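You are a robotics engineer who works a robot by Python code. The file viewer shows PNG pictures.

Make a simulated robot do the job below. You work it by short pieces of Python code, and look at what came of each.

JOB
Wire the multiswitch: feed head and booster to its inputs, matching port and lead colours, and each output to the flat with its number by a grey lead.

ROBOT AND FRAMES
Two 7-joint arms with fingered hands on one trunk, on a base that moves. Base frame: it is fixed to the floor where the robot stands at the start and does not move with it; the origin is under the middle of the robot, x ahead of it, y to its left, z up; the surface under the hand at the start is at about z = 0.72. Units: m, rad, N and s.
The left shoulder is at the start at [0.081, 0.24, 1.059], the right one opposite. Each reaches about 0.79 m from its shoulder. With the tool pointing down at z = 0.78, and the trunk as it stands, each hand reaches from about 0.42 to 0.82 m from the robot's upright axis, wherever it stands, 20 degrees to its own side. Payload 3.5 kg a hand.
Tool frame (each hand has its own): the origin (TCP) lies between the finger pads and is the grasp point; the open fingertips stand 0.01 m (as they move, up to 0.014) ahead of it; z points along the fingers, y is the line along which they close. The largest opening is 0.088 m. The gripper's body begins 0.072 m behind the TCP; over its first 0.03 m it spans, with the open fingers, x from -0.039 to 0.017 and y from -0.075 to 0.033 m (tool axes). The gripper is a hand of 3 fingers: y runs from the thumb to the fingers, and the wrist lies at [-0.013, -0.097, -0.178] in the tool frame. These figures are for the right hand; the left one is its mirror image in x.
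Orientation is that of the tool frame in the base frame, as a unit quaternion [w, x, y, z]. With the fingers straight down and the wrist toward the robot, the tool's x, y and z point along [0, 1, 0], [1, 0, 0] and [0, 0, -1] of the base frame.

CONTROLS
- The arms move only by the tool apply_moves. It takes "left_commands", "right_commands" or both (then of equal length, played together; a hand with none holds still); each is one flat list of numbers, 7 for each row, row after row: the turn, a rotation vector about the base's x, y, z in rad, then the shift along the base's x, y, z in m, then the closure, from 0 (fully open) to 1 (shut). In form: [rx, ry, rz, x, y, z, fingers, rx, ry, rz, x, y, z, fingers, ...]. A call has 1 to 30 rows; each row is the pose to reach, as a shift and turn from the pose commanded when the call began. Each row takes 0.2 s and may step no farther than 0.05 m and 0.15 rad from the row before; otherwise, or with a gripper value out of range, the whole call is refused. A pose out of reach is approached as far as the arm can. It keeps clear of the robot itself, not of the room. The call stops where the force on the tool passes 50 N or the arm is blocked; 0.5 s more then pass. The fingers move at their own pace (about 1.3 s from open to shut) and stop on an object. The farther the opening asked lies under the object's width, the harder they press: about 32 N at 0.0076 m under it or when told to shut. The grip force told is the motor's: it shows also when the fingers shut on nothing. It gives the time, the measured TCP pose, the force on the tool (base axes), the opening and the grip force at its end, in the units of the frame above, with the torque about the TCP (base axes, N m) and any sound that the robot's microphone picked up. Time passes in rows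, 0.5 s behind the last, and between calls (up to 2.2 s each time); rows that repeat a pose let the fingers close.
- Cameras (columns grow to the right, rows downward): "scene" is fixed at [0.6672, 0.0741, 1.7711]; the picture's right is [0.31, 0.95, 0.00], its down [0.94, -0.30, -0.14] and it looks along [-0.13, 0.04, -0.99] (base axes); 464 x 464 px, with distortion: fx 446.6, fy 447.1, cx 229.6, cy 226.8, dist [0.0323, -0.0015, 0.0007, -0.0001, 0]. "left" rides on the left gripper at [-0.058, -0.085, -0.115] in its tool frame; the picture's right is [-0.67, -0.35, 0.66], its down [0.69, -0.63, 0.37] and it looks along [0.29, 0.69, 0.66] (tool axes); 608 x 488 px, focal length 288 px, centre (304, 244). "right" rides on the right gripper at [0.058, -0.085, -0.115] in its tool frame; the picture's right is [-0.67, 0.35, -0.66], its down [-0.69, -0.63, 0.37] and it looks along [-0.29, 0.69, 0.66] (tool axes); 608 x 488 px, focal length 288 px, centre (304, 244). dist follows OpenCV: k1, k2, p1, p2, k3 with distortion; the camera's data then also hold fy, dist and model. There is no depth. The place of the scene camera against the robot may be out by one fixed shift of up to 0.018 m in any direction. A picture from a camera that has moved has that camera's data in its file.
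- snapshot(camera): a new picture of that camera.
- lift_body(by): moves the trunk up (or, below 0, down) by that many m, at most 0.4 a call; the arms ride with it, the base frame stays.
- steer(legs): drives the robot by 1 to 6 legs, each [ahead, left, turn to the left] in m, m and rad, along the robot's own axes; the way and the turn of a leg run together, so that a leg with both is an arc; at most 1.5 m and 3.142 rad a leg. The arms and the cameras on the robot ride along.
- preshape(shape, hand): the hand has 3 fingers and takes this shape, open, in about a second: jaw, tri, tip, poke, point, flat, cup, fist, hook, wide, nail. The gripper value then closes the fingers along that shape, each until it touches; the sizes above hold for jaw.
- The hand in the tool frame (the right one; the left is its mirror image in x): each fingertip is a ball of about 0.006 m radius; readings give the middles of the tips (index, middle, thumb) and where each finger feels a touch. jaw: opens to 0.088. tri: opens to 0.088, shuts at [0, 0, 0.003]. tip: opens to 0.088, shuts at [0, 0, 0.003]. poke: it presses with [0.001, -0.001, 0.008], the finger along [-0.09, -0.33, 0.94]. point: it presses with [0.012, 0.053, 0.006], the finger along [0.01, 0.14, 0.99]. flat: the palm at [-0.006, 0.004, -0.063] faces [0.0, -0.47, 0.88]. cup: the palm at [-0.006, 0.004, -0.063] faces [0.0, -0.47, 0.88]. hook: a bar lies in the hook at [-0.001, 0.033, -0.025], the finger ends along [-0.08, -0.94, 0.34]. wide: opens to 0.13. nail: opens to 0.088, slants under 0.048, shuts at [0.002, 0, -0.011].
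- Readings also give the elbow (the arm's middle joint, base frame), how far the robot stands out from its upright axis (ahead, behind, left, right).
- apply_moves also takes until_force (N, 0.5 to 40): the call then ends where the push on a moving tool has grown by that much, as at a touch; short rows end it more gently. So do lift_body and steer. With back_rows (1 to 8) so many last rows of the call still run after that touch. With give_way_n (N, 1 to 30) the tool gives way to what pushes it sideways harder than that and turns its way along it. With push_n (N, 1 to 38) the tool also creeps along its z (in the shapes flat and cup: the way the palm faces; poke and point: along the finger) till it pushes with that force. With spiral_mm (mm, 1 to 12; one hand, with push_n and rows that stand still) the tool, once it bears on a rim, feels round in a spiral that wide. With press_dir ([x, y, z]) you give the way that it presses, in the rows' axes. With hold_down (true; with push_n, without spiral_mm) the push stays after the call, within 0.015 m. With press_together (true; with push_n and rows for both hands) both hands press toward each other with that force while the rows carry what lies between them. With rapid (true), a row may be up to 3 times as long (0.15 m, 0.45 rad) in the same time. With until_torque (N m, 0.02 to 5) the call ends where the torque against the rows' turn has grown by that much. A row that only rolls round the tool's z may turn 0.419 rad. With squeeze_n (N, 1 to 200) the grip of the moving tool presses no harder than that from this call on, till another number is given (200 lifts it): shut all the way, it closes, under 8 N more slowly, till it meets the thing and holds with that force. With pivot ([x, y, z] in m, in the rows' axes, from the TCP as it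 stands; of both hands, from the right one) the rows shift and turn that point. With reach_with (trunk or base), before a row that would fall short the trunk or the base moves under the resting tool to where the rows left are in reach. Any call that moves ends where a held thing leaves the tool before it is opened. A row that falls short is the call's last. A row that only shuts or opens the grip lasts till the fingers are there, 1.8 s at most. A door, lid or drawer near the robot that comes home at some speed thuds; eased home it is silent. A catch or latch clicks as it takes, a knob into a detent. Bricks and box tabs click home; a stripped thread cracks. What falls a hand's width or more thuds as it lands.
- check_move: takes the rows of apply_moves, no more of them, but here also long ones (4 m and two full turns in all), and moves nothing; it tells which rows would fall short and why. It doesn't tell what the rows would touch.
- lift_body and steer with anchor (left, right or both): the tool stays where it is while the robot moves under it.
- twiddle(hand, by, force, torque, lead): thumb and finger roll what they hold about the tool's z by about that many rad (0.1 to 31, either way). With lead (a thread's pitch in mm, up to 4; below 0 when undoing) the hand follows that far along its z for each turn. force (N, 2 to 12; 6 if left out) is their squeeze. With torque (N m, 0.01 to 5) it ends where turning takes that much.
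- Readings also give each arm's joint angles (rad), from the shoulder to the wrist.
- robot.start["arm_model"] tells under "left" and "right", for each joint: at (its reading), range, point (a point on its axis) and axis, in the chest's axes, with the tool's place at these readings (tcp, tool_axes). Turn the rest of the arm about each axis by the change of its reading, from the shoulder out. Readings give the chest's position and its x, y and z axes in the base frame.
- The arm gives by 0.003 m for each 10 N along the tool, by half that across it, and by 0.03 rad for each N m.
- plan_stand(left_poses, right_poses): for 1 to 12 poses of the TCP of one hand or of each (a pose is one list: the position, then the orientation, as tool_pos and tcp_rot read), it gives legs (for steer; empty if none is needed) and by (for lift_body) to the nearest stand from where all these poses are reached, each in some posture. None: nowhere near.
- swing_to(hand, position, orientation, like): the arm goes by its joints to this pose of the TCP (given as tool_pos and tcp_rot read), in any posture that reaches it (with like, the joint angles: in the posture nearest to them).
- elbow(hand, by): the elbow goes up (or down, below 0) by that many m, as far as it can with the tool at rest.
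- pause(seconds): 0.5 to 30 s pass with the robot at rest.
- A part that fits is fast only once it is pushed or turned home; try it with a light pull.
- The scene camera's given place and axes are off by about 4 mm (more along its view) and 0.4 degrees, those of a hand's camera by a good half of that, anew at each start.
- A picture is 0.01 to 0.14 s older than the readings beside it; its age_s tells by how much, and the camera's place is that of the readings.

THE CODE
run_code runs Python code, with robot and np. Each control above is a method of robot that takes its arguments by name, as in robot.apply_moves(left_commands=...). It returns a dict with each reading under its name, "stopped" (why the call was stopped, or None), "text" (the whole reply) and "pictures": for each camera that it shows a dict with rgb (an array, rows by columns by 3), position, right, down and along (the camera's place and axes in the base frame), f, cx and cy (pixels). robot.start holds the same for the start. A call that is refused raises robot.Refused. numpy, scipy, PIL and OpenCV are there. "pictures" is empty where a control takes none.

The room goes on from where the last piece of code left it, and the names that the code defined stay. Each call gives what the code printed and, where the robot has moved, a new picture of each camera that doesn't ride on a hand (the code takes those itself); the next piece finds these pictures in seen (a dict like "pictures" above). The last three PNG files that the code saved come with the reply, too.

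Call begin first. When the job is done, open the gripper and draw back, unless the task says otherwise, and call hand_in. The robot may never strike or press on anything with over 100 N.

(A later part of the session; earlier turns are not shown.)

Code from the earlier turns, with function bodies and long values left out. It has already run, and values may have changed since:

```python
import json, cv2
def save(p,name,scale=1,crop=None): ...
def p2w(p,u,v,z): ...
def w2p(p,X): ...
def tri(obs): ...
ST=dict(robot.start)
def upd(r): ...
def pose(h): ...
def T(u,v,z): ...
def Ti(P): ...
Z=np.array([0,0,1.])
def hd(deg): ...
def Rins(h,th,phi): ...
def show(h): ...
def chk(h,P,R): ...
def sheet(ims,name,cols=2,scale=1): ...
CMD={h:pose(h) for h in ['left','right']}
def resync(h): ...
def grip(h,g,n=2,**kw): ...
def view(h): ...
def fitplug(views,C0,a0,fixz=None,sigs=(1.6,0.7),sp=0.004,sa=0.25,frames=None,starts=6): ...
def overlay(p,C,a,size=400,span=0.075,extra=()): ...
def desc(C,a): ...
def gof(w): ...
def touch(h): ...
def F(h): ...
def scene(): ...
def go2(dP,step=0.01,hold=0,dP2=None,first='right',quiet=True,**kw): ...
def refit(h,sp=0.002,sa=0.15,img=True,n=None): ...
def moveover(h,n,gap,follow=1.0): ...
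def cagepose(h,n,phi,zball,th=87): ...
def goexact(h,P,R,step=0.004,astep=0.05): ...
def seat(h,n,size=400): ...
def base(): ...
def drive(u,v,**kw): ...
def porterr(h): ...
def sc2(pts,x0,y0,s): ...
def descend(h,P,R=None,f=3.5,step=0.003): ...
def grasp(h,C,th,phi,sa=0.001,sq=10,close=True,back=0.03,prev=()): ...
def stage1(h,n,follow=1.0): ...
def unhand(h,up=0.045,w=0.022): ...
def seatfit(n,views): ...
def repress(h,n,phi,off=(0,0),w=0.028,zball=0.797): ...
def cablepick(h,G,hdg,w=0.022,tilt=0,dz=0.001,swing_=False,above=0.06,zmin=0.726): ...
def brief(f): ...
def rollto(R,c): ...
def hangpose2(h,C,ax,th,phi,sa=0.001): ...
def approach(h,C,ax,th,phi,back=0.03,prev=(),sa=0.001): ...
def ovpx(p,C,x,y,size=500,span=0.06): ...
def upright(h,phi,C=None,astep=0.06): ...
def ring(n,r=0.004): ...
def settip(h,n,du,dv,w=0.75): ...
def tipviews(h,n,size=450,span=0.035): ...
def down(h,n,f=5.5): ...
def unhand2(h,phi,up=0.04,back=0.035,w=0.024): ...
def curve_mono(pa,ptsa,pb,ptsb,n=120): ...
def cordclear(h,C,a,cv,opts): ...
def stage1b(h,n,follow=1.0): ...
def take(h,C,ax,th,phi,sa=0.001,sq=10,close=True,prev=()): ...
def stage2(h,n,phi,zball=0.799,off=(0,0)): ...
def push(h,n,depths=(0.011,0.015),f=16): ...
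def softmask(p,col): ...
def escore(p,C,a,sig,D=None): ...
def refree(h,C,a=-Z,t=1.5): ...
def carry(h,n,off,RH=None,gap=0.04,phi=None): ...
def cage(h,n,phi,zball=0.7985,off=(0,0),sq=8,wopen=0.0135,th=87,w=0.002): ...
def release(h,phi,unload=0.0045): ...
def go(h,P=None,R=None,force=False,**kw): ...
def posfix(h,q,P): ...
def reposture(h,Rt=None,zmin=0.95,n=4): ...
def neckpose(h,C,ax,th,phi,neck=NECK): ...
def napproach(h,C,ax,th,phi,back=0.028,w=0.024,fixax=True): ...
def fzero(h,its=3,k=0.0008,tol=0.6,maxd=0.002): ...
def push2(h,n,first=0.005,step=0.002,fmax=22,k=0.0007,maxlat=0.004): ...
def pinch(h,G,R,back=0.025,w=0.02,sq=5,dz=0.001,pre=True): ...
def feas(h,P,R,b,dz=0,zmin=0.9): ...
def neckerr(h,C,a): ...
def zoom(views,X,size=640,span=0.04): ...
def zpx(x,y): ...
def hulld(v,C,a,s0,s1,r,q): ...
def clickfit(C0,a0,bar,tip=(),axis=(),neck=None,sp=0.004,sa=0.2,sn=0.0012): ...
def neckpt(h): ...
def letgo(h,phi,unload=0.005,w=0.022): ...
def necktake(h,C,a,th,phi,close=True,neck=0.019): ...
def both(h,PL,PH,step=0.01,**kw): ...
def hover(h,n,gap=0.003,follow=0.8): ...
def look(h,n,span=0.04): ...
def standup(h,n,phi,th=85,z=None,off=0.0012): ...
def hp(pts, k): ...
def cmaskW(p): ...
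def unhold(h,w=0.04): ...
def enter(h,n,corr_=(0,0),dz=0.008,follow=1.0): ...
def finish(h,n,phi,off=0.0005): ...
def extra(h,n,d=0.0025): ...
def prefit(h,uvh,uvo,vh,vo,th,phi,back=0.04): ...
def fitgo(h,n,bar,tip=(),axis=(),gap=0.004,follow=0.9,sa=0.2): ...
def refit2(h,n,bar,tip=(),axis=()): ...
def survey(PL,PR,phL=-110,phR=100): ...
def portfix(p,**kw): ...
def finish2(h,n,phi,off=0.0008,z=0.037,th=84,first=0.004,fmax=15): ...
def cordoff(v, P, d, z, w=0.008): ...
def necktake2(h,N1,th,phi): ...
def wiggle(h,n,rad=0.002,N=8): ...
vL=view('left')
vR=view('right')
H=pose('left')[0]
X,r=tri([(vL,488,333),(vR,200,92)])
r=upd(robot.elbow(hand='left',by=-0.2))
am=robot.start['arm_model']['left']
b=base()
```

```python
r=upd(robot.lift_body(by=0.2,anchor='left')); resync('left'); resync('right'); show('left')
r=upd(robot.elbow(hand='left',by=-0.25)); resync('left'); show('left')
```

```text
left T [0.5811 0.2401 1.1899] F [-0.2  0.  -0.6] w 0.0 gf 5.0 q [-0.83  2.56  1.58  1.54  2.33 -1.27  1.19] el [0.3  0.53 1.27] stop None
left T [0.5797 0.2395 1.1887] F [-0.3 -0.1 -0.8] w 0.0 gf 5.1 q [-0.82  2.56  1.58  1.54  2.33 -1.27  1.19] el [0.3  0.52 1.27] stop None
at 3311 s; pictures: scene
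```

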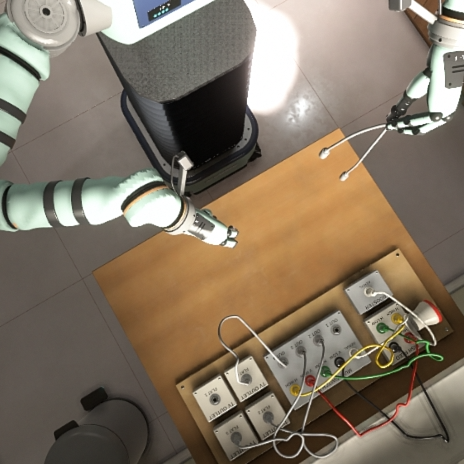

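```python
print(r['text'][-330:]); print(r['text'].split('\n')[0:2]); print(Ti(pose('right')[0]))
```

```text
182, 1.262]
right_elbow: [0.3925, -0.2735, 1.1013]
trunk travel left (down, up): [-0.185, 0.27]
robot x, y, heading: [0.0201, 0.139, 0.225]
stands out: [0.573, 0.251, 0.474, 0.541]
chest position: [0.0524, 0.1402, 1.1042]
chest axes: [[0.9569, 0.2146, -0.1959], [-0.2188, 0.9758, 0.0002], [0.1912, 0.0427, 0.9806]]
stops so far: 1
['clock: 3311.1', 'left_tool_pos: [0.5135, 0.3602, 1.1887]']
[ 0.5511 -0.0202  0.9502]
at 3311 s; pictures: none, as the robot has not moved
```

```python
r=go('left',T(0.50,0.46,1.13),Rins('left',76,-122),step=0.008,quiet=True); show('left')
r=upd(robot.elbow(hand='left',by=-0.2)); resync('left'); show('left')
r=go('left',T(0.48,0.48,1.03),Rins('left',78,-128),step=0.008,quiet=True,until_force=2.5); show('left')
r=upd(robot.elbow(hand='left',by=-0.2)); resync('left'); show('left')
```

```text
left T [0.4985 0.4601 1.1306] F [0.3 0.9 0.4] w 0.0 gf 4.9 q [-0.94  1.99  1.48  1.67  2.69 -1.44  0.3 ] el [0.18 0.63 1.22] stop None
left T [0.4988 0.4597 1.1306] F [-0.5  0.6 -0.3] w 0.0 gf 5.3 q [-0.94  2.    1.48  1.67  2.69 -1.44  0.3 ] el [0.18 0.63 1.22] stop None
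left T [0.4812 0.4799 1.029 ] F [ 0.6 -0.3  0.4] w 0.0 gf 5.1 q [-1.04  1.89  1.3   1.83  2.62 -1.18 -0.06] el [0.15 0.65 1.2 ] stop None
left T [0.4808 0.4807 1.0298] F [-0.2  0.3 -0.2] w 0.0 gf 4.7 q [ 0.54  1.14  0.39  1.92  2.45 -2.19  0.75] el [0.23 0.63 1.  ] stop None
at 3334 s; pictures: scene
```

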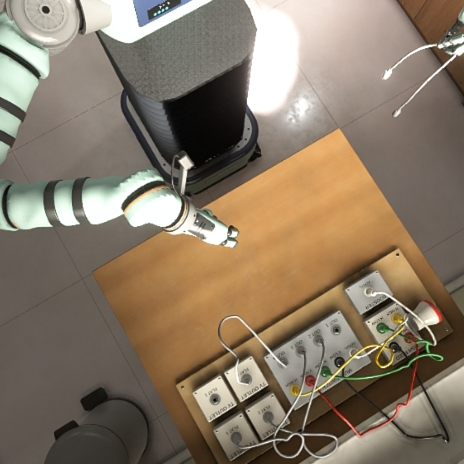

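```python
r=go('left',T(0.56,0.46,1.07),Rins('left',68,-115),step=0.008,quiet=True,until_force=2.5); show('left')
r=go('left',T(0.60,0.44,1.13),Rins('left',62,-105),step=0.008,quiet=True,until_force=2.5); show('left')
r=go('left',T(0.60,0.25,1.16),Rins('left',60,-85),step=0.008,quiet=True); show('left')
print(ST['left_fingertips'])
```

```text
left T [0.5598 0.4595 1.0694] F [ 0.2 -1.1 -0.8] w 0.0 gf 4.7 q [ 0.87  1.12  0.14  1.64  2.32 -2.11  0.91] el [0.3  0.61 1.04] stop None
left T [0.6001 0.4402 1.1303] F [-0.1 -0.7 -0.6] w 0.0 gf 4.7 q [ 1.13  1.12 -0.    1.5   2.26 -2.07  1.09] el [0.33 0.59 1.08] stop None
left T [0.6009 0.2488 1.1601] F [-0.5 -0.2 -0.7] w 0.0 gf 5.1 q [ 1.47  0.97 -0.43  1.84  1.89 -1.96  1.93] el [0.39 0.53 1.12] stop None
[[-0.0071, -0.0022, 0.002], [0.0061, 0.0026, 0.005], [0.0001, -0.0071, 0.004]]
at 3355 s; pictures: scene
```

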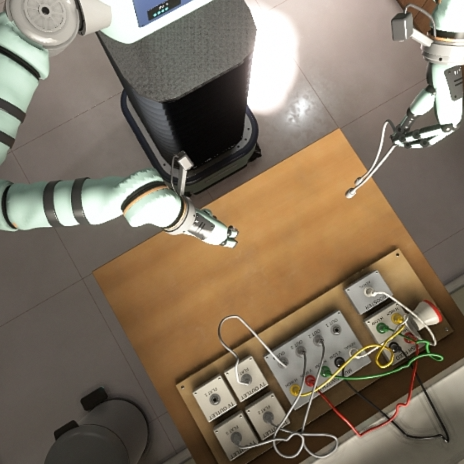

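```python
vL=view('left'); vR=view('right')
sheet([vL,vR,overlay(vL,pose('left')[0],None,488,0.08)],'r.png',2); show('left'); print(ST['left_fingertips'])
```

```text
left T [0.6009 0.2488 1.1601] F [-0.5 -0.2 -0.7] w 0.0 gf 5.1 q [ 1.47  0.97 -0.43  1.84  1.89 -1.96  1.93] el [0.39 0.53 1.12] stop None
[[-0.0071, -0.0022, 0.002], [0.0061, 0.0026, 0.005], [0.0001, -0.0071, 0.004]]
at 3358 s; pictures: r.png
```

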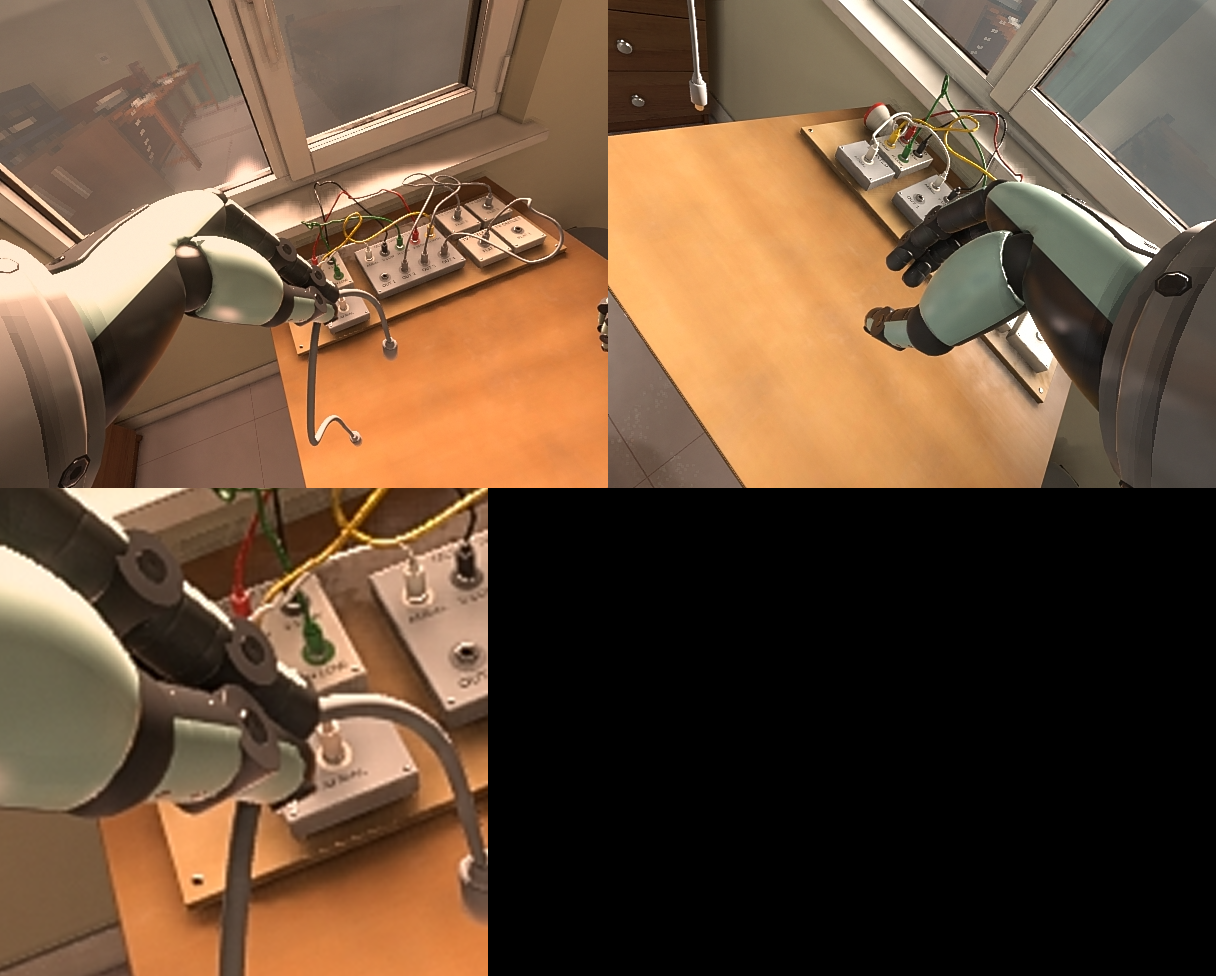

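```python
r=go('left',T(0.61,0.22,1.05),Rins('left',68,-88),step=0.008,quiet=True); print(ST['left_fingertips'])
r=go('left',T(0.61,0.07,0.95),Rins('left',75,-90),step=0.008,quiet=True); print(ST['left_fingertips'])
go('right',T(0.60,-0.09,0.83),Rins('right',62,90),g=gof(0.03),step=0.02,quiet=True); show('right')
upd(robot.pause(seconds=1.5))
vL=view('left'); vR=view('right')
sheet([vL,vR],'r.png',2)
```

```text
[[-0.0071, -0.0022, 0.002], [0.0061, 0.0026, 0.005], [0.0001, -0.0071, 0.004]]
[[-0.0071, -0.0022, 0.002], [0.0061, 0.0026, 0.005], [0.0006, -0.0058, 0.0043]]
right T [ 0.5659 -0.0442  0.9113] F [ 0.2  0.4 -0.4] w 0.03 gf 0.1 q [ 1.11  1.29 -0.92  2.07  1.45 -1.05  1.28] el [ 0.31 -0.36  1.08] stop None
  !! off target
right T [ 0.5993 -0.0893  0.8293] F [-0.9 -0.1  0.2] w 0.03 gf 0.0 q [ 0.87  1.24 -0.89  1.88  1.21 -0.76  1.32] el [ 0.28 -0.37  1.03] stop None
at 3379 s; pictures: scene, r.png
```

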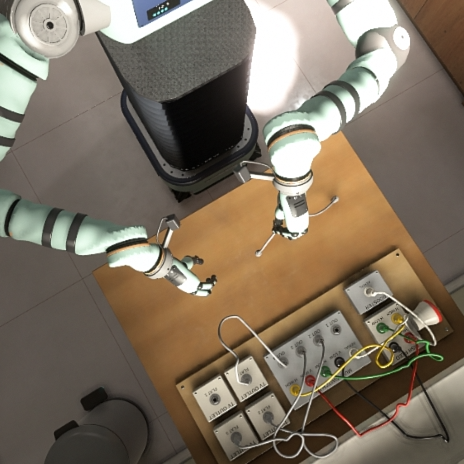

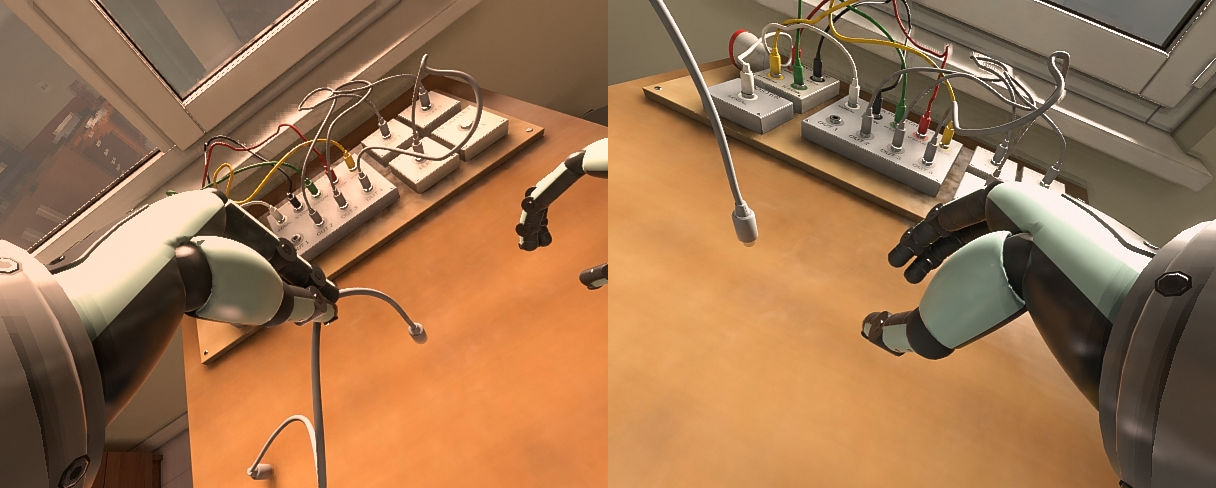

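```python
X,r=tri([(vR,137,225),(vL,419,334)]); print(Ti(X),r)
C,a,sc=fitplug([vR,vL],X,-Z,starts=5,sp=0.003,sa=0.1); print(desc(C,a),sc)
R=Rins('right',68,90); P=C-R@np.array([0,0.0015,0.002])+0.001*Z
go('right',P-0.035*hd(90),R,g=gof(0.03),step=0.015,quiet=True)
go('right',P,R,step=0.006,hold=2,quiet=True)
v0=view('right'); w0=view('left')
grip('right',gof(0.006),n=5,squeeze_n=7); print(ST['right_gripper_width'],ST['right_finger_force'],touch('right'),ST['right_fingertips'],ST['left_fingertips'])
sheet([overlay(v,C,a,350,0.07) for v in (v0,w0,view('right'),view('left'))],'r.png',4)
```

```text
[0.6219 0.0299 0.7884] [[-0.7, 0.5], [-0.2, -0.6]]
C [0.6234 0.0306 0.7883] head -42.9 pitch -89.1 6.527195852756176
0.0097 5.2 [[0.0057, 0.0046, 0.0013], [-0.0045, 0.0062, 0.0042], [0.0002, -0.0072, 0.0016]] [[0.0075, 0.0089, 0.0027], [-0.0074, 0.0101, 0.0029], [0.0006, -0.0117, 0.0011]] [[-0.0071, -0.0022, 0.002], [0.0061, 0.0026, 0.005], [0.0006, -0.0058, 0.0043]]
at 3386 s; pictures: scene, r.png
```

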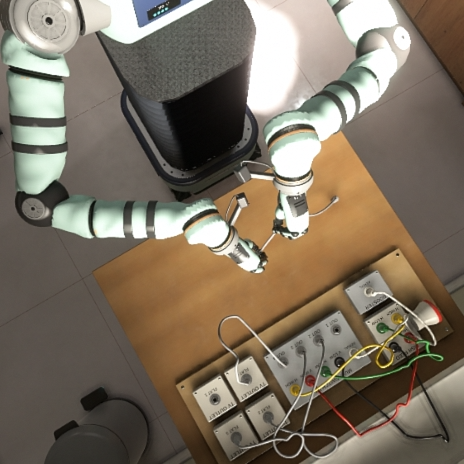

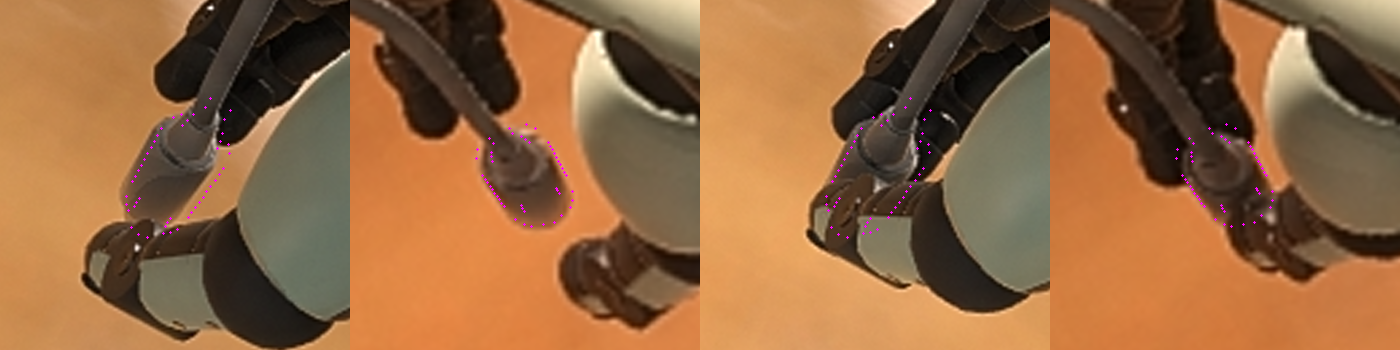

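```python
def two(PR,PL,step=0.008):
    dR=T(*PR)-CMD['right'][0]; dL=T(*PL)-CMD['left'][0]; n_=int(np.ceil(max(np.linalg.norm(dR),np.linalg.norm(dL))/step/26))
    for i in range(n_):
        r=go2(dR/n_,step=step,dP2=dL/n_,first='right')
        if r['stopped']: break
    print(r['stopped'],F('right'),F('left'),ST['left_fingertips'])
two((0.60,-0.05,0.79),(0.595,0.04,0.915))
drive(0.05,0.03); print(Ti(pose('right')[0]),Ti(pose('left')[0]))
two((0.595,-0.20,0.79),(0.595,-0.07,0.855))
two((0.595,-0.225,0.79),(0.595,-0.085,0.79))
vL=view('left'); vR=view('right')
sheet([vL,vR],'r.png',2); show('left'); show('right')
```

```text
None [-0.5  0.9  0. ] [-0.2 -0.4  0.1] [[-0.0071, -0.0022, 0.002], [0.0061, 0.0026, 0.005], [0.0006, -0.0058, 0.0043]]
base [0.0472 0.0221 0.221 ] None
[ 0.5993 -0.1523  0.7906] [ 0.5937 -0.0608  0.9146]
None [ 0.8 -0.4  0.2] [ 0.6 -0.8 -0.6] [[-0.0071, -0.0022, 0.002], [0.0061, 0.0026, 0.005], [0.0006, -0.0058, 0.0043]]
None [ 0.3 -0.4  0.4] [-0.1 -0.4  0.3] [[-0.0071, -0.0022, 0.002], [0.0061, 0.0026, 0.005], [0.0006, -0.0058, 0.0043]]
left T [ 0.5949 -0.0861  0.7905] F [-0.1 -0.4  0.3] w 0.0 gf 5.0 q [ 1.2   0.22 -1.07  1.43  0.84 -1.51  1.89] el [0.4  0.24 0.95] stop None
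right T [ 0.5956 -0.2244  0.7909] F [ 0.3 -0.4  0.4] w 0.0085 gf 4.9 q [ 0.83  1.25 -0.93  1.84  1.12 -0.74  1.28] el [ 0.28 -0.47  1.03] stop None
at 3395 s; pictures: scene, r.png
```

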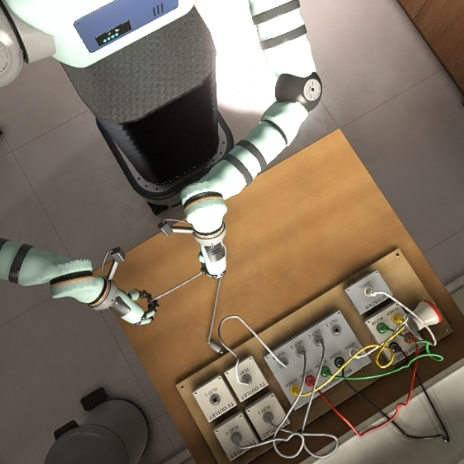

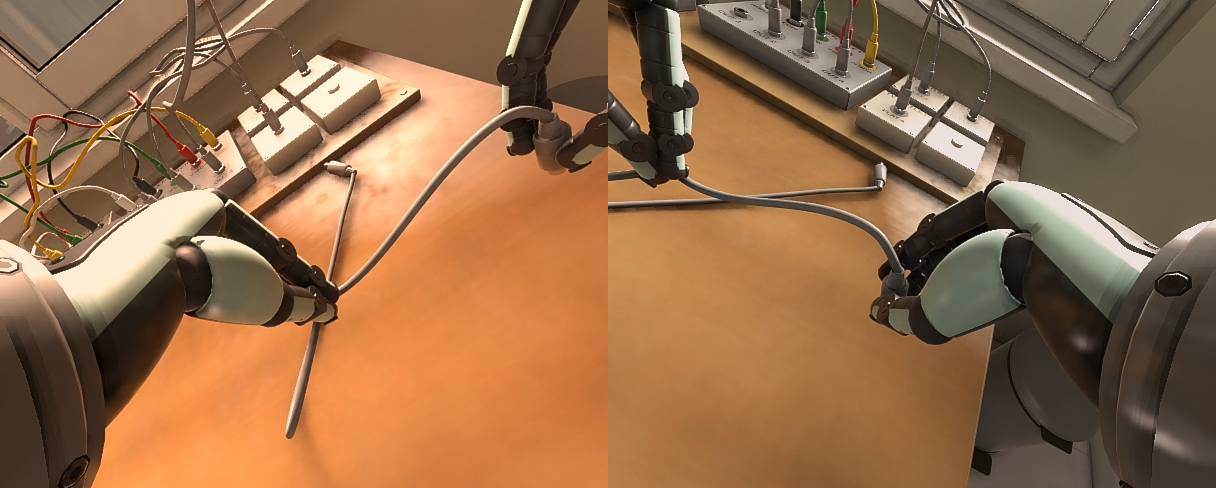

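```python
grip('left',gof(0.016),n=4); upd(robot.pause(seconds=1.5)); print(ST['left_fingertips'])
vL=view('left'); vR=view('right'); vS=scene()
sheet([vL,vR],'r.png',2); zoom([vL,vR],pose('left')[0],size=640,span=0.10)
```

```text
[[-0.0074, 0.015, 0.0031], [0.0067, 0.0154, 0.003], [-0.0004, -0.0147, 0.0027]]
at 3398 s; pictures: scene, r.png, z.png
```

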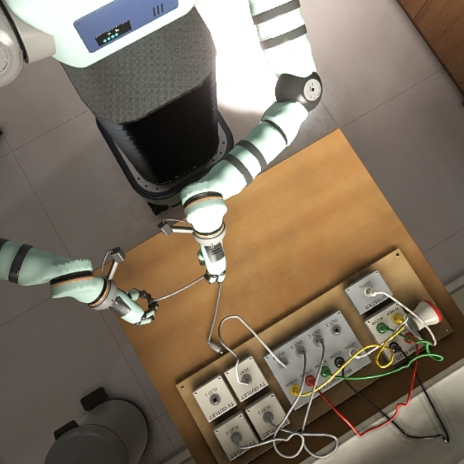

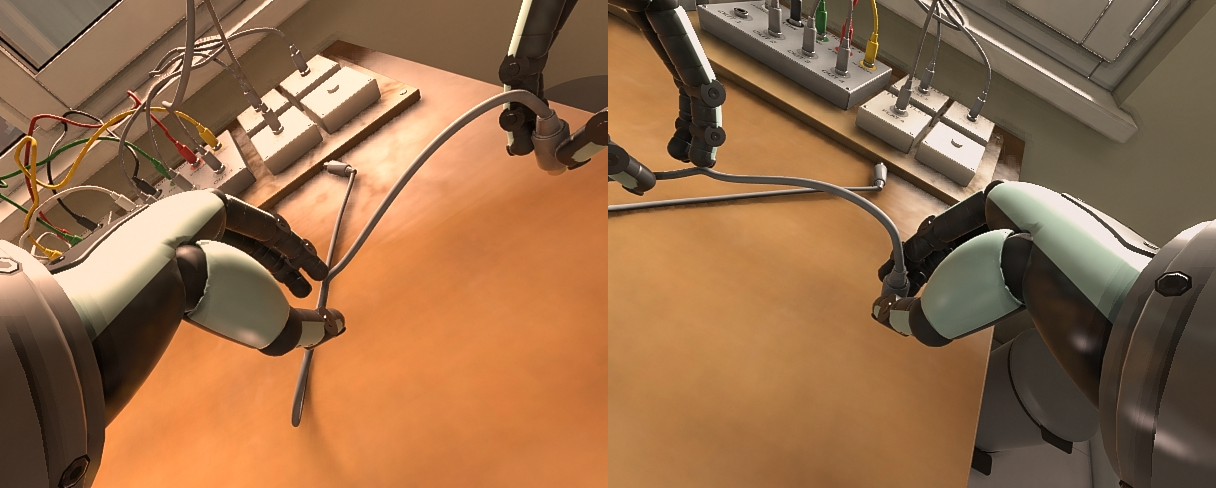

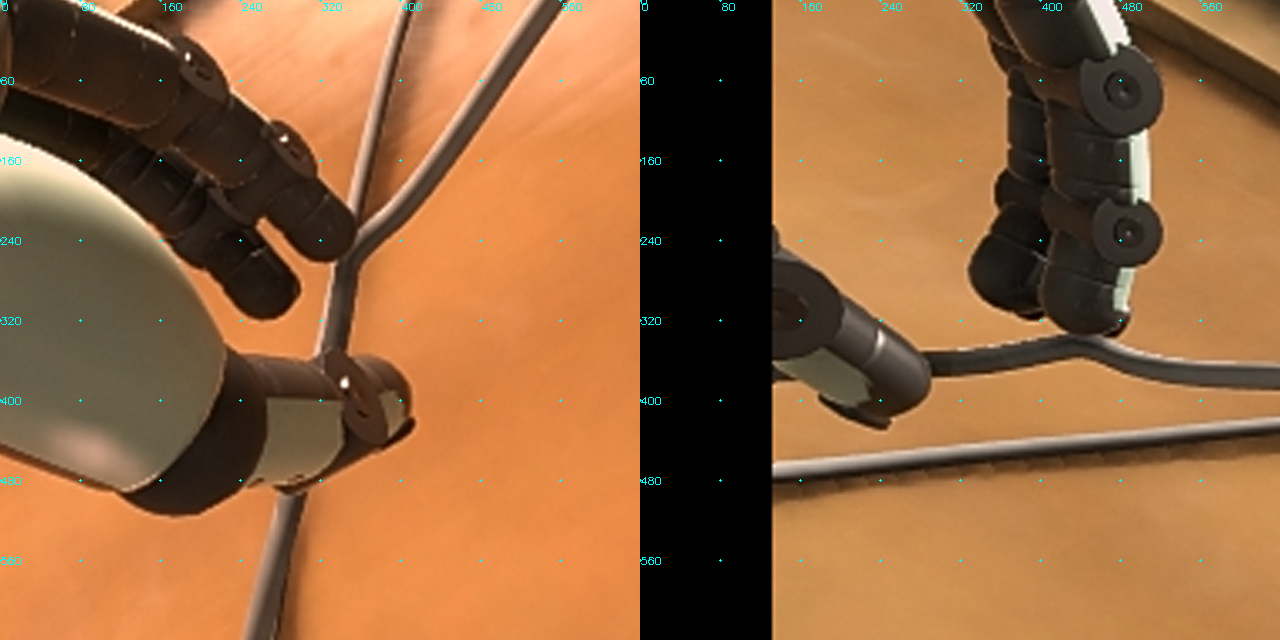

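```python
grip('left',gof(0.024),n=2)
go('left',CMD['left'][0]+T(0,0.012,0.03),step=0.005,quiet=True); upd(robot.pause(seconds=2))
go('right',CMD['right'][0],Rins('right',68,100),step=0.005,astep=0.04,quiet=True); upd(robot.pause(seconds=1))
vL=view('left'); vR=view('right'); vS=scene()
sheet([vL,vR],'r.png',2); zoom([vL,vR],T(0.597,-0.075,0.785),size=640,span=0.14)
```

```text
at 3405 s; pictures: scene, r.png, z.png
```

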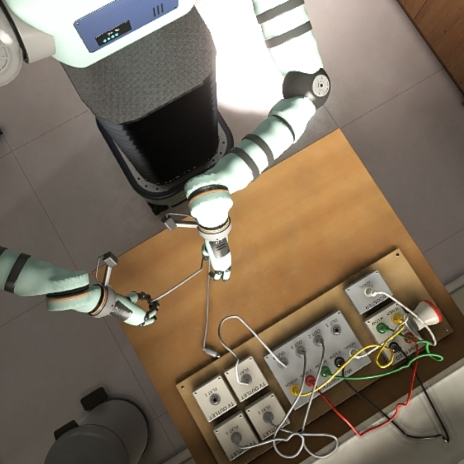

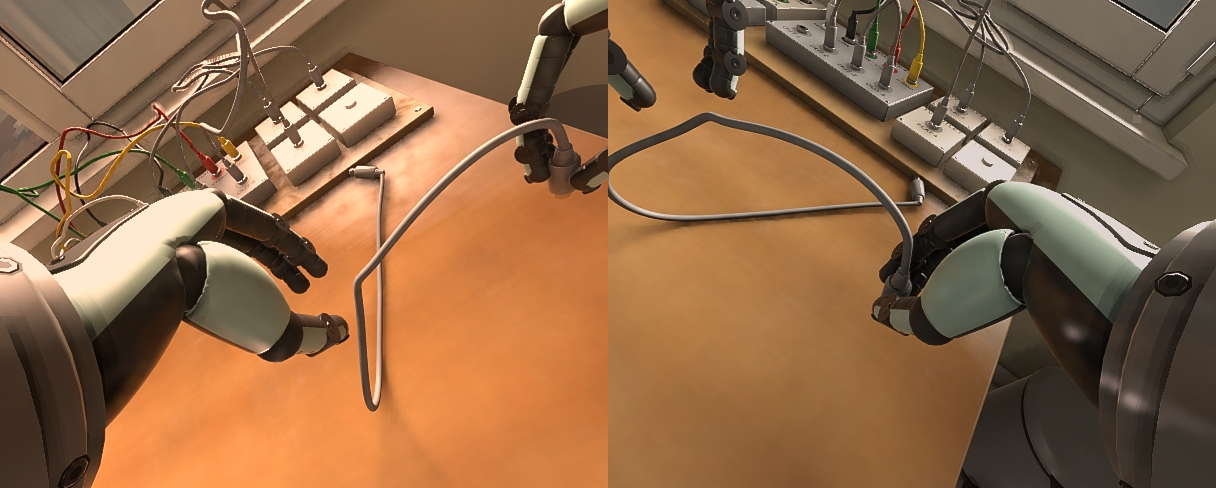

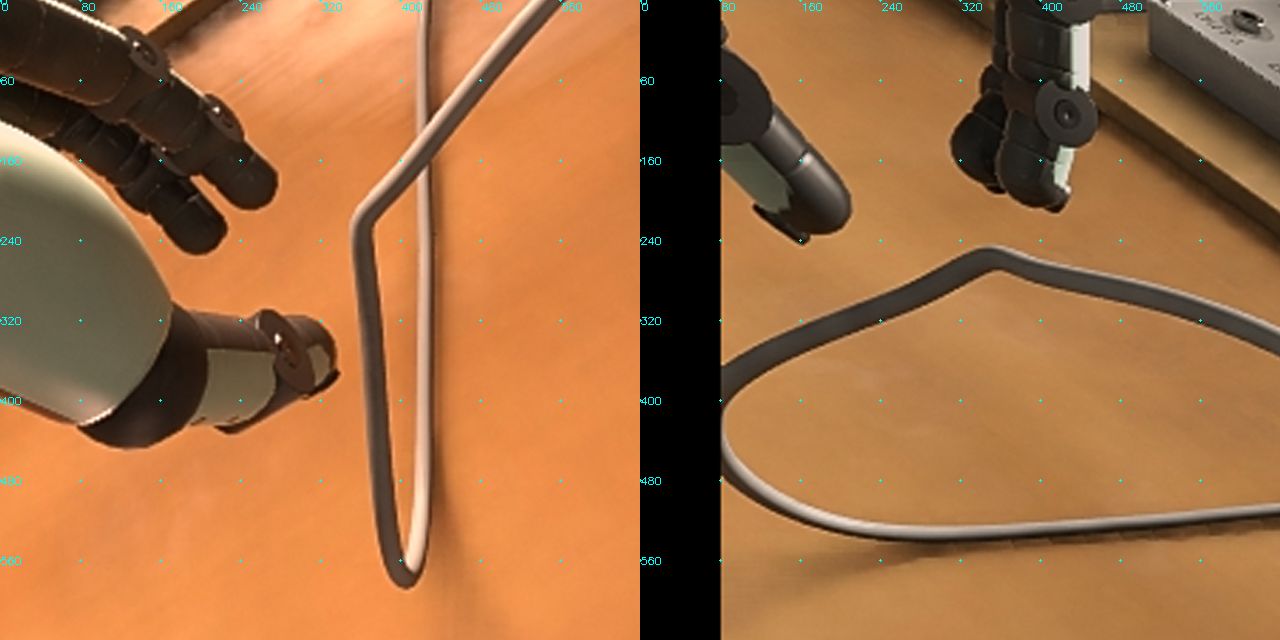

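```python
pa=[(562,138),(550,122),(520,128),(490,145),(460,168),(430,196),(400,231),(380,256),(368,270),(359,283),(359,300),(361,320),(363,345),(365,370),(368,395)]
pb=[(908,260),(906,230),(890,203),(860,175),(830,156),(795,140),(760,129),(730,122),(709,117),(695,123),(675,131),(650,141),(630,150),(613,160),(608,175)]
cvD=curve_mono(vL,pa,vR,[(x-608,y) for x,y in pb],n=200)
```

```text
0 [ 0.5984 -0.2206  0.8128] s 0.000 e 1.1
1 [ 0.5989 -0.212   0.8283] s 0.018 e 0.0
2 [ 0.6021 -0.1992  0.8327] s 0.032 e 1.9
3 [ 0.6073 -0.1879  0.8289] s 0.045 e 0.1
4 [ 0.603  -0.1676  0.8327] s 0.066 e 0.4
5 [ 0.6016 -0.1492  0.8297] s 0.084 e 0.6
6 [ 0.5973 -0.1278  0.8251] s 0.107 e 0.4
7 [ 0.5955 -0.1128  0.8194] s 0.123 e 0.2
8 [ 0.5945 -0.1037  0.816 ] s 0.133 e 0.5
9 [ 0.5931 -0.0959  0.8127] s 0.141 e 0.2
10 [ 0.5879 -0.0907  0.8072] s 0.151 e 0.5
11 [ 0.5804 -0.0855  0.8015] s 0.161 e 0.2
12 [ 0.5716 -0.0788  0.7942] s 0.175 e 0.4
13 [ 0.5631 -0.072   0.7859] s 0.188 e 0.8
14 [ 0.5558 -0.0641  0.7705] s 0.207 e 0.4
at 3405 s; pictures: none, as the robot has not moved
```

```python
G=T(0.5815,-0.0862,0.8024); R=Rins('left',60,-42)
print(chk('left',G,R)[:100]); print(feas('left',G,R,base()))
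go('left',G-0.035*R[:,2],R,g=gof(0.022),step=0.008,astep=0.08,quiet=True); show('left')
r=go('left',G+0.0005*R[:,2],R,step=0.003,hold=2,quiet=True,until_force=3); print(r['stopped'])
vL=view('left'); vR=view('right')
zoom([vL,vR],G,size=640,span=0.08)
```

```text
every row is in reach
m 0.22 q [ 0.9  -0.18 -0.75  1.36  0.29 -2.03  2.64] el [0.31 0.15 0.88]
left T [ 0.5687 -0.074   0.8329] F [ 0.3 -0.5  0.2] w 0.0208 gf 0.1 q [ 1.02 -0.03 -0.9   1.52  0.69 -2.32  2.93] el [0.35 0.19 0.9 ] stop None
None
at 3413 s; pictures: scene, z.png
```

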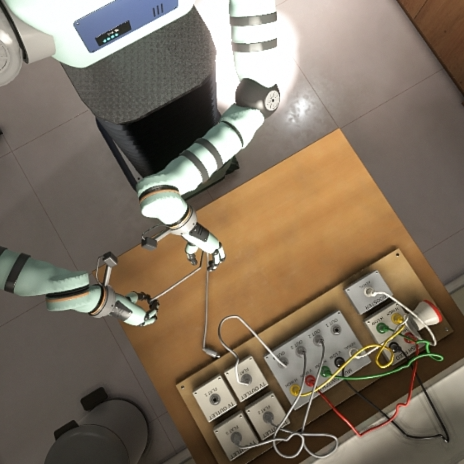

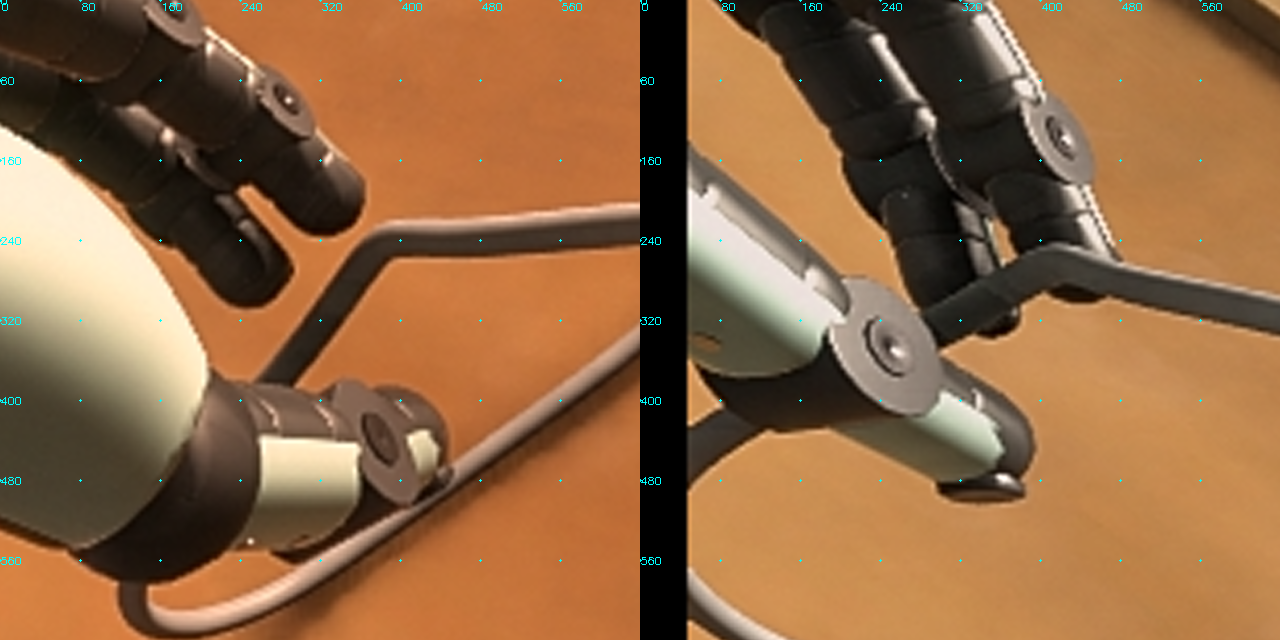

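```python
grip('left',1.0,n=4,squeeze_n=5); show('left'); print(touch('left'),ST['left_fingertips'],touch('right'),F('right'))
vL=view('left'); vR=view('right')
zoom([vL,vR],G,size=640,span=0.08)
```

```text
left T [ 0.5826 -0.0872  0.8012] F [ 0.5  0.7 -0.3] w 0.0 gf 5.3 q [ 1.07 -0.04 -0.97  1.37  0.63 -2.13  2.91] el [0.35 0.18 0.92] stop None
None [[-0.0076, 0.0029, 0.0043], [0.0074, 0.0049, 0.0038], [0.0003, -0.006, 0.0037]] [[0.0045, 0.0057, 0.0008], [-0.0063, 0.0062, 0.004], [-0.0001, -0.0057, 0.0018]] [ 0.4 -0.8  0.6]
at 3415 s; pictures: scene, z.png
```

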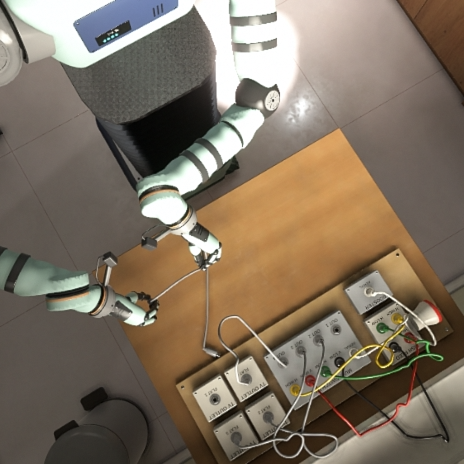

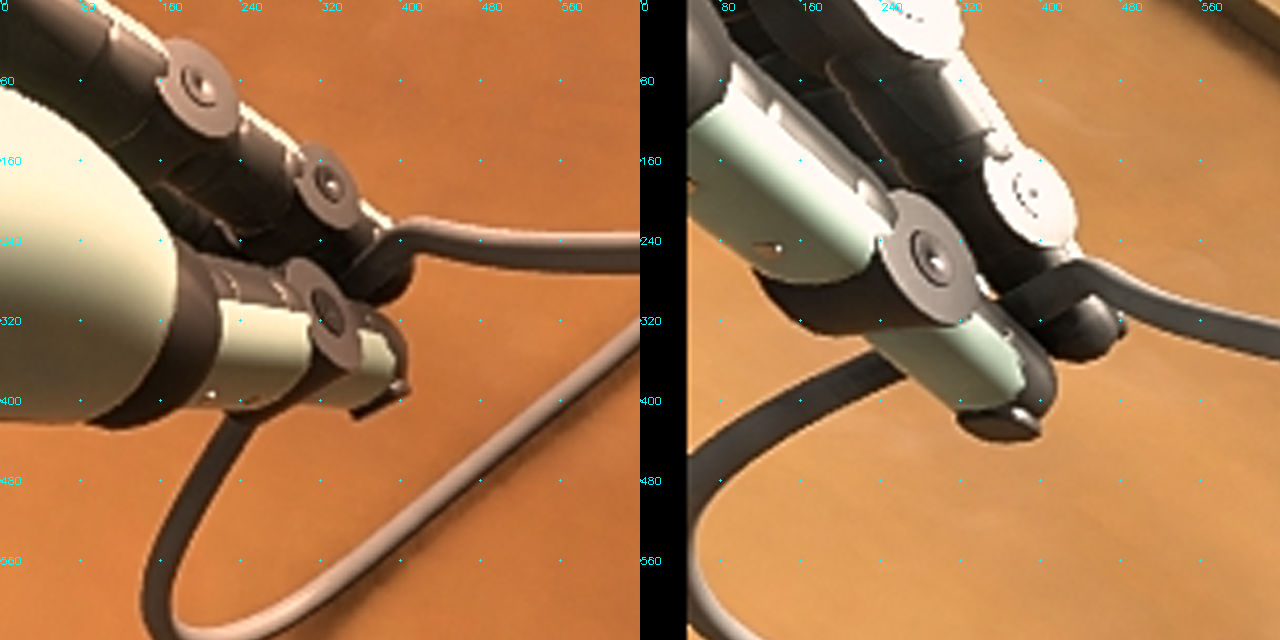

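```python
r=go('left',T(0.585,-0.10,0.86),Rins('left',62,-58),step=0.006,quiet=True); print(ST['left_fingertips'],F('left'))
two((0.58,-0.16,0.79),(0.585,-0.095,0.925))
grip('right',gof(0.03),n=4)
go('right',T(0.58,-0.215,0.80),step=0.008,quiet=True)
go('right',T(0.56,-0.24,0.88),Rins('right',68,90),step=0.012,quiet=True)
r=go('left',T(0.58,0.0,1.02),Rins('left',62,-62),step=0.007,quiet=True,until_force=2.5); print(r['stopped'],ST['left_fingertips']); show('left')
sheet([view('left'),view('right')],'r.png',2)
```

```text
[[-0.0095, 0.0039, 0.0039], [0.0074, 0.0049, 0.0038], [-0.0011, -0.0045, 0.0037]] [-0.3 -0.   0. ]
None [-0.6  0.1  0. ] [-0.3 -0.2 -0.4] [[-0.0095, 0.0039, 0.0039], [0.0074, 0.0049, 0.0038], [-0.001, -0.0044, 0.0044]]
None [[-0.0095, 0.0039, 0.0039], [0.0074, 0.0049, 0.0038], [-0.001, -0.0044, 0.0044]]
left T [0.5814 0.     1.0197] F [-0.  -0.1 -0.2] w 0.0 gf 4.3 q [ 1.24  0.2  -0.52  1.91  1.43 -2.76  2.77] el [0.41 0.24 0.97] stop None
at 3435 s; pictures: scene, r.png
```

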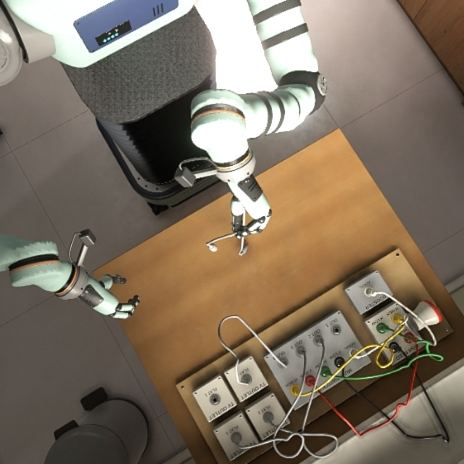

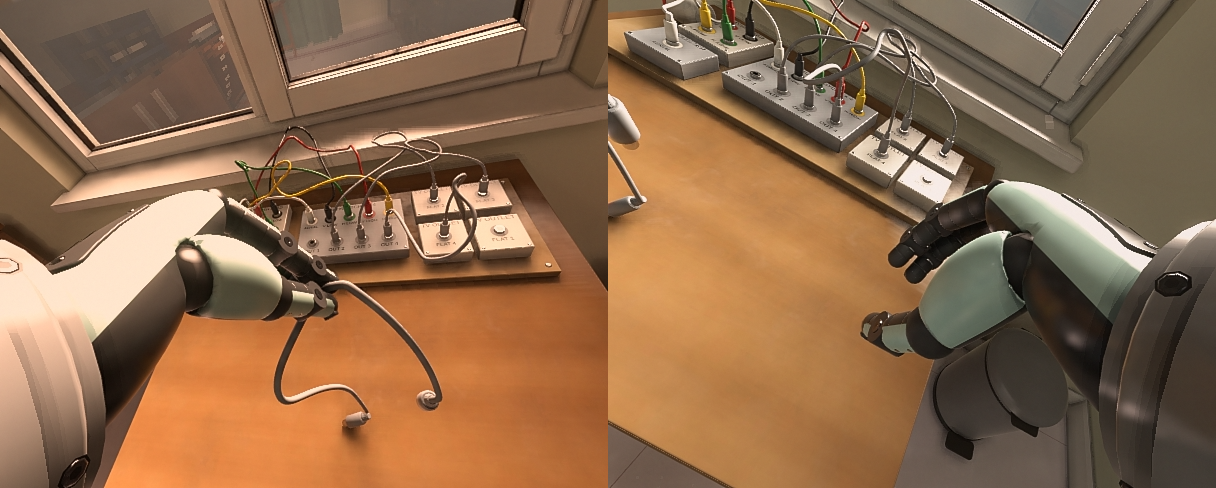

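```python
r=go('left',T(0.59,0.03,1.13),Rins('left',60,-68),step=0.008,quiet=True); show('left')
r=go('left',T(0.60,0.0,1.235),Rins('left',56,-66),step=0.008,quiet=True); show('left')
go('right',T(0.54,-0.12,1.0),Rins('right',72,85),g=gof(0.024),step=0.02,quiet=True); show('right')
drive(0.21,0.13)
r=upd(robot.lift_body(by=-0.09)); resync('left'); resync('right'); show('left'); show('right'); print(r['text'][-260:]); print(ST['left_fingertips'])
```

```text
left T [0.5901 0.0308 1.1317] F [ 0.2 -0.6  0. ] w 0.0 gf 4.6 q [ 1.61  0.6  -0.61  1.86  1.76 -2.4   2.67] el [0.44 0.32 1.11] stop None
left T [ 0.5991 -0.0003  1.2359] F [-0.5  0.8 -0.3] w 0.0 gf 5.2 q [ 1.89  0.55 -0.61  1.57  1.82 -2.37  2.64] el [0.43 0.28 1.19] stop None
right T [ 0.5403 -0.1188  1.    ] F [-0.2 -0.2  0. ] w 0.0244 gf 0.1 q [ 1.42  1.29 -0.94  2.26  1.58 -1.54  2.  ] el [ 0.33 -0.44  1.13] stop None
base [0.214  0.1298 0.219 ] None
left T [0.7611 0.1086 1.1461] F [ 0.5 -0.5 -0.3] w 0.0 gf 4.6 q [ 2.43  0.88 -1.16  1.68  2.02 -1.9   2.61] el [0.58 0.44 1.19] stop None
right T [ 0.7021 -0.011   0.9118] F [-0.4 -0.7  0.1] w 0.0244 gf 0.1 q [ 1.61  1.42 -0.89  2.42  1.7  -1.61  2.12] el [ 0.52 -0.35  1.05] stop None
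(down, up): [-0.095, 0.36]
robot x, y, heading: [0.1805, 0.1734, 0.219]
stands out: [0.578, 0.262, 0.366, 0.54]
chest position: [0.2523, 0.1903, 1.0008]
chest axes: [[0.9182, 0.2064, -0.3382], [-0.219, 0.9757, 0.0008], [0.3302, 0.0734, 0.9411]]
stops so far: 1
[[-0.0095, 0.0039, 0.0039], [0.0074, 0.0049, 0.0038], [-0.001, -0.0044, 0.0044]]
at 3464 s; pictures: scene
```

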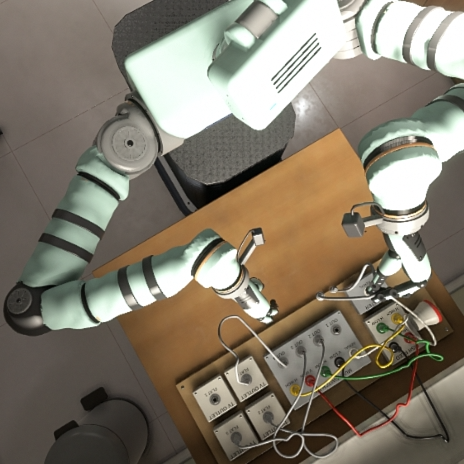

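```python
r=go('left',T(0.785,0.10,1.16),Rins('left',58,-55),step=0.005,quiet=True); show('left')
go('right',T(0.72,0.0,0.895),Rins('right',70,72),step=0.012,quiet=True); show('right')
upd(robot.pause(seconds=10))
vL=portfix(view('left')); vR=portfix(view('right'))
sheet([vL,vR],'r.png',2)
```

```text
left T [0.7872 0.0999 1.1585] F [-0.7 -0.3 -0.5] w 0.0 gf 5.2 q [ 2.53  0.75 -1.28  1.47  2.08 -2.01  2.73] el [0.58 0.39 1.21] stop None
right T [ 0.7209 -0.0021  0.894 ] F [0.4 0.5 0.2] w 0.0244 gf 0.0 q [ 1.67  1.3  -1.02  2.39  1.62 -1.79  2.49] el [ 0.55 -0.32  1.04] stop None
at 3482 s; pictures: scene, r.png
```

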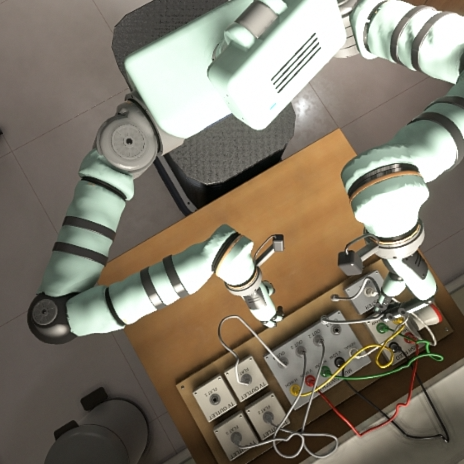

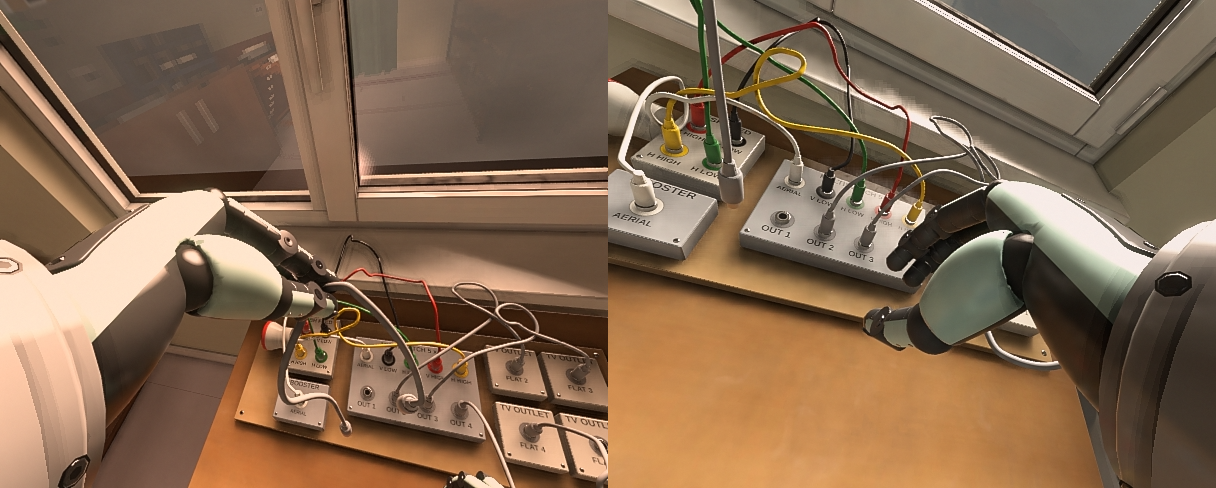

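```python
vS=scene()
X1,r=tri([(vR,124,186),(vL,346,428)]); print(Ti(X1),r)
X2,r=tri([(vS,335,298),(vL,409,402)]); print(Ti(X2),r)
C,a,sc=fitplug([vR,vL],X1,-Z,starts=8,sp=0.003,sa=0.15); print(desc(C,a),sc)
for th,ph in ((77,70),(77,64),(72,64)):
    P,R,d=neckpose('right',C,-Z,th,ph); print(th,ph,np.round(R.T@(X2-P),3),np.round(R.T@(X2-0.021*Z-P),3),chk('right',P,R)[:80])
sheet([overlay(v,C,a,400,0.07) for v in (vR,vL)],'r.png',2)
```

```text
[0.7807 0.1091 0.8646] [[-3.2, -0.2], [1.3, -0.4]]
[0.7444 0.0533 1.1607] [[0.5, 0.3], [1.0, 2.2]]
C [0.7801 0.1107 0.8649] head -64.8 pitch -86.0 5.32376967173361
77 70 [-0.002 -0.013 -0.281] [-0.007 -0.013 -0.261] every row is in reach
77 64 [-0.003 -0.006 -0.281] [-0.008 -0.006 -0.261] every row is in reach
72 64 [ 0.021 -0.006 -0.281] [ 0.015 -0.006 -0.261] every row is in reach
at 3488 s; pictures: scene, r.png
```

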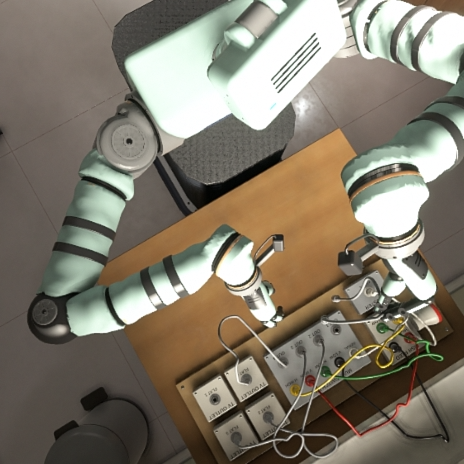

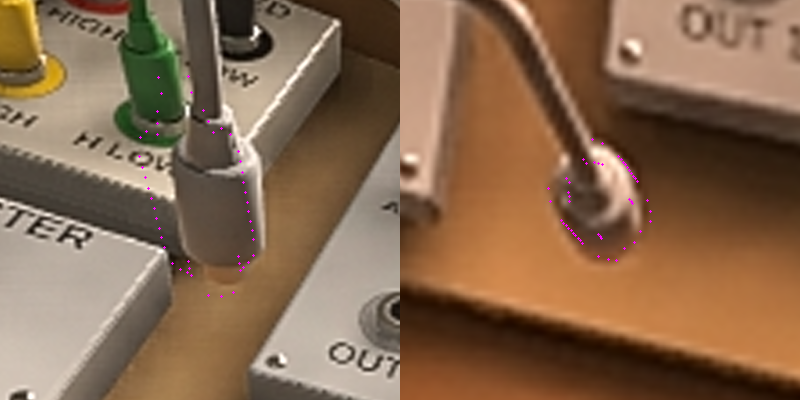

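```python
for z in (0.98,0.995,1.01):
    X2=p2w(vL,409,402,z); print(z,Ti(X2),np.round(w2p(vS,X2)))
X2=p2w(vL,409,402,0.995)
for th,ph in ((77,70),(77,64),(72,64)):
    P,R,d=neckpose('right',C,-Z,th,ph); print(th,ph,np.round(R.T@(X2-P),3),np.round(R.T@(X2-0.021*Z-P),3))
upd(robot.pause(seconds=8))
vs=[portfix(view('right')) for i in range(2)]
save(np.hstack([cv2.resize(vS['rgb'][260:360,300:400],(500,500),interpolation=cv2.INTER_CUBIC)]+[overlay(v,C,a,500,0.07) for v in vs]),'r.png')
```

```text
0.98 [0.7936 0.0433 0.98  ] [321. 324.]
0.995 [0.7896 0.0442 0.995 ] [322. 323.]
1.01 [0.7856 0.045  1.01  ] [323. 321.]
77 70 [-0.033  0.033 -0.118] [-0.038  0.033 -0.098]
77 64 [-0.029  0.039 -0.117] [-0.034  0.039 -0.097]
72 64 [-0.019  0.039 -0.119] [-0.025  0.039 -0.099]
at 3496 s; pictures: scene, r.png
```

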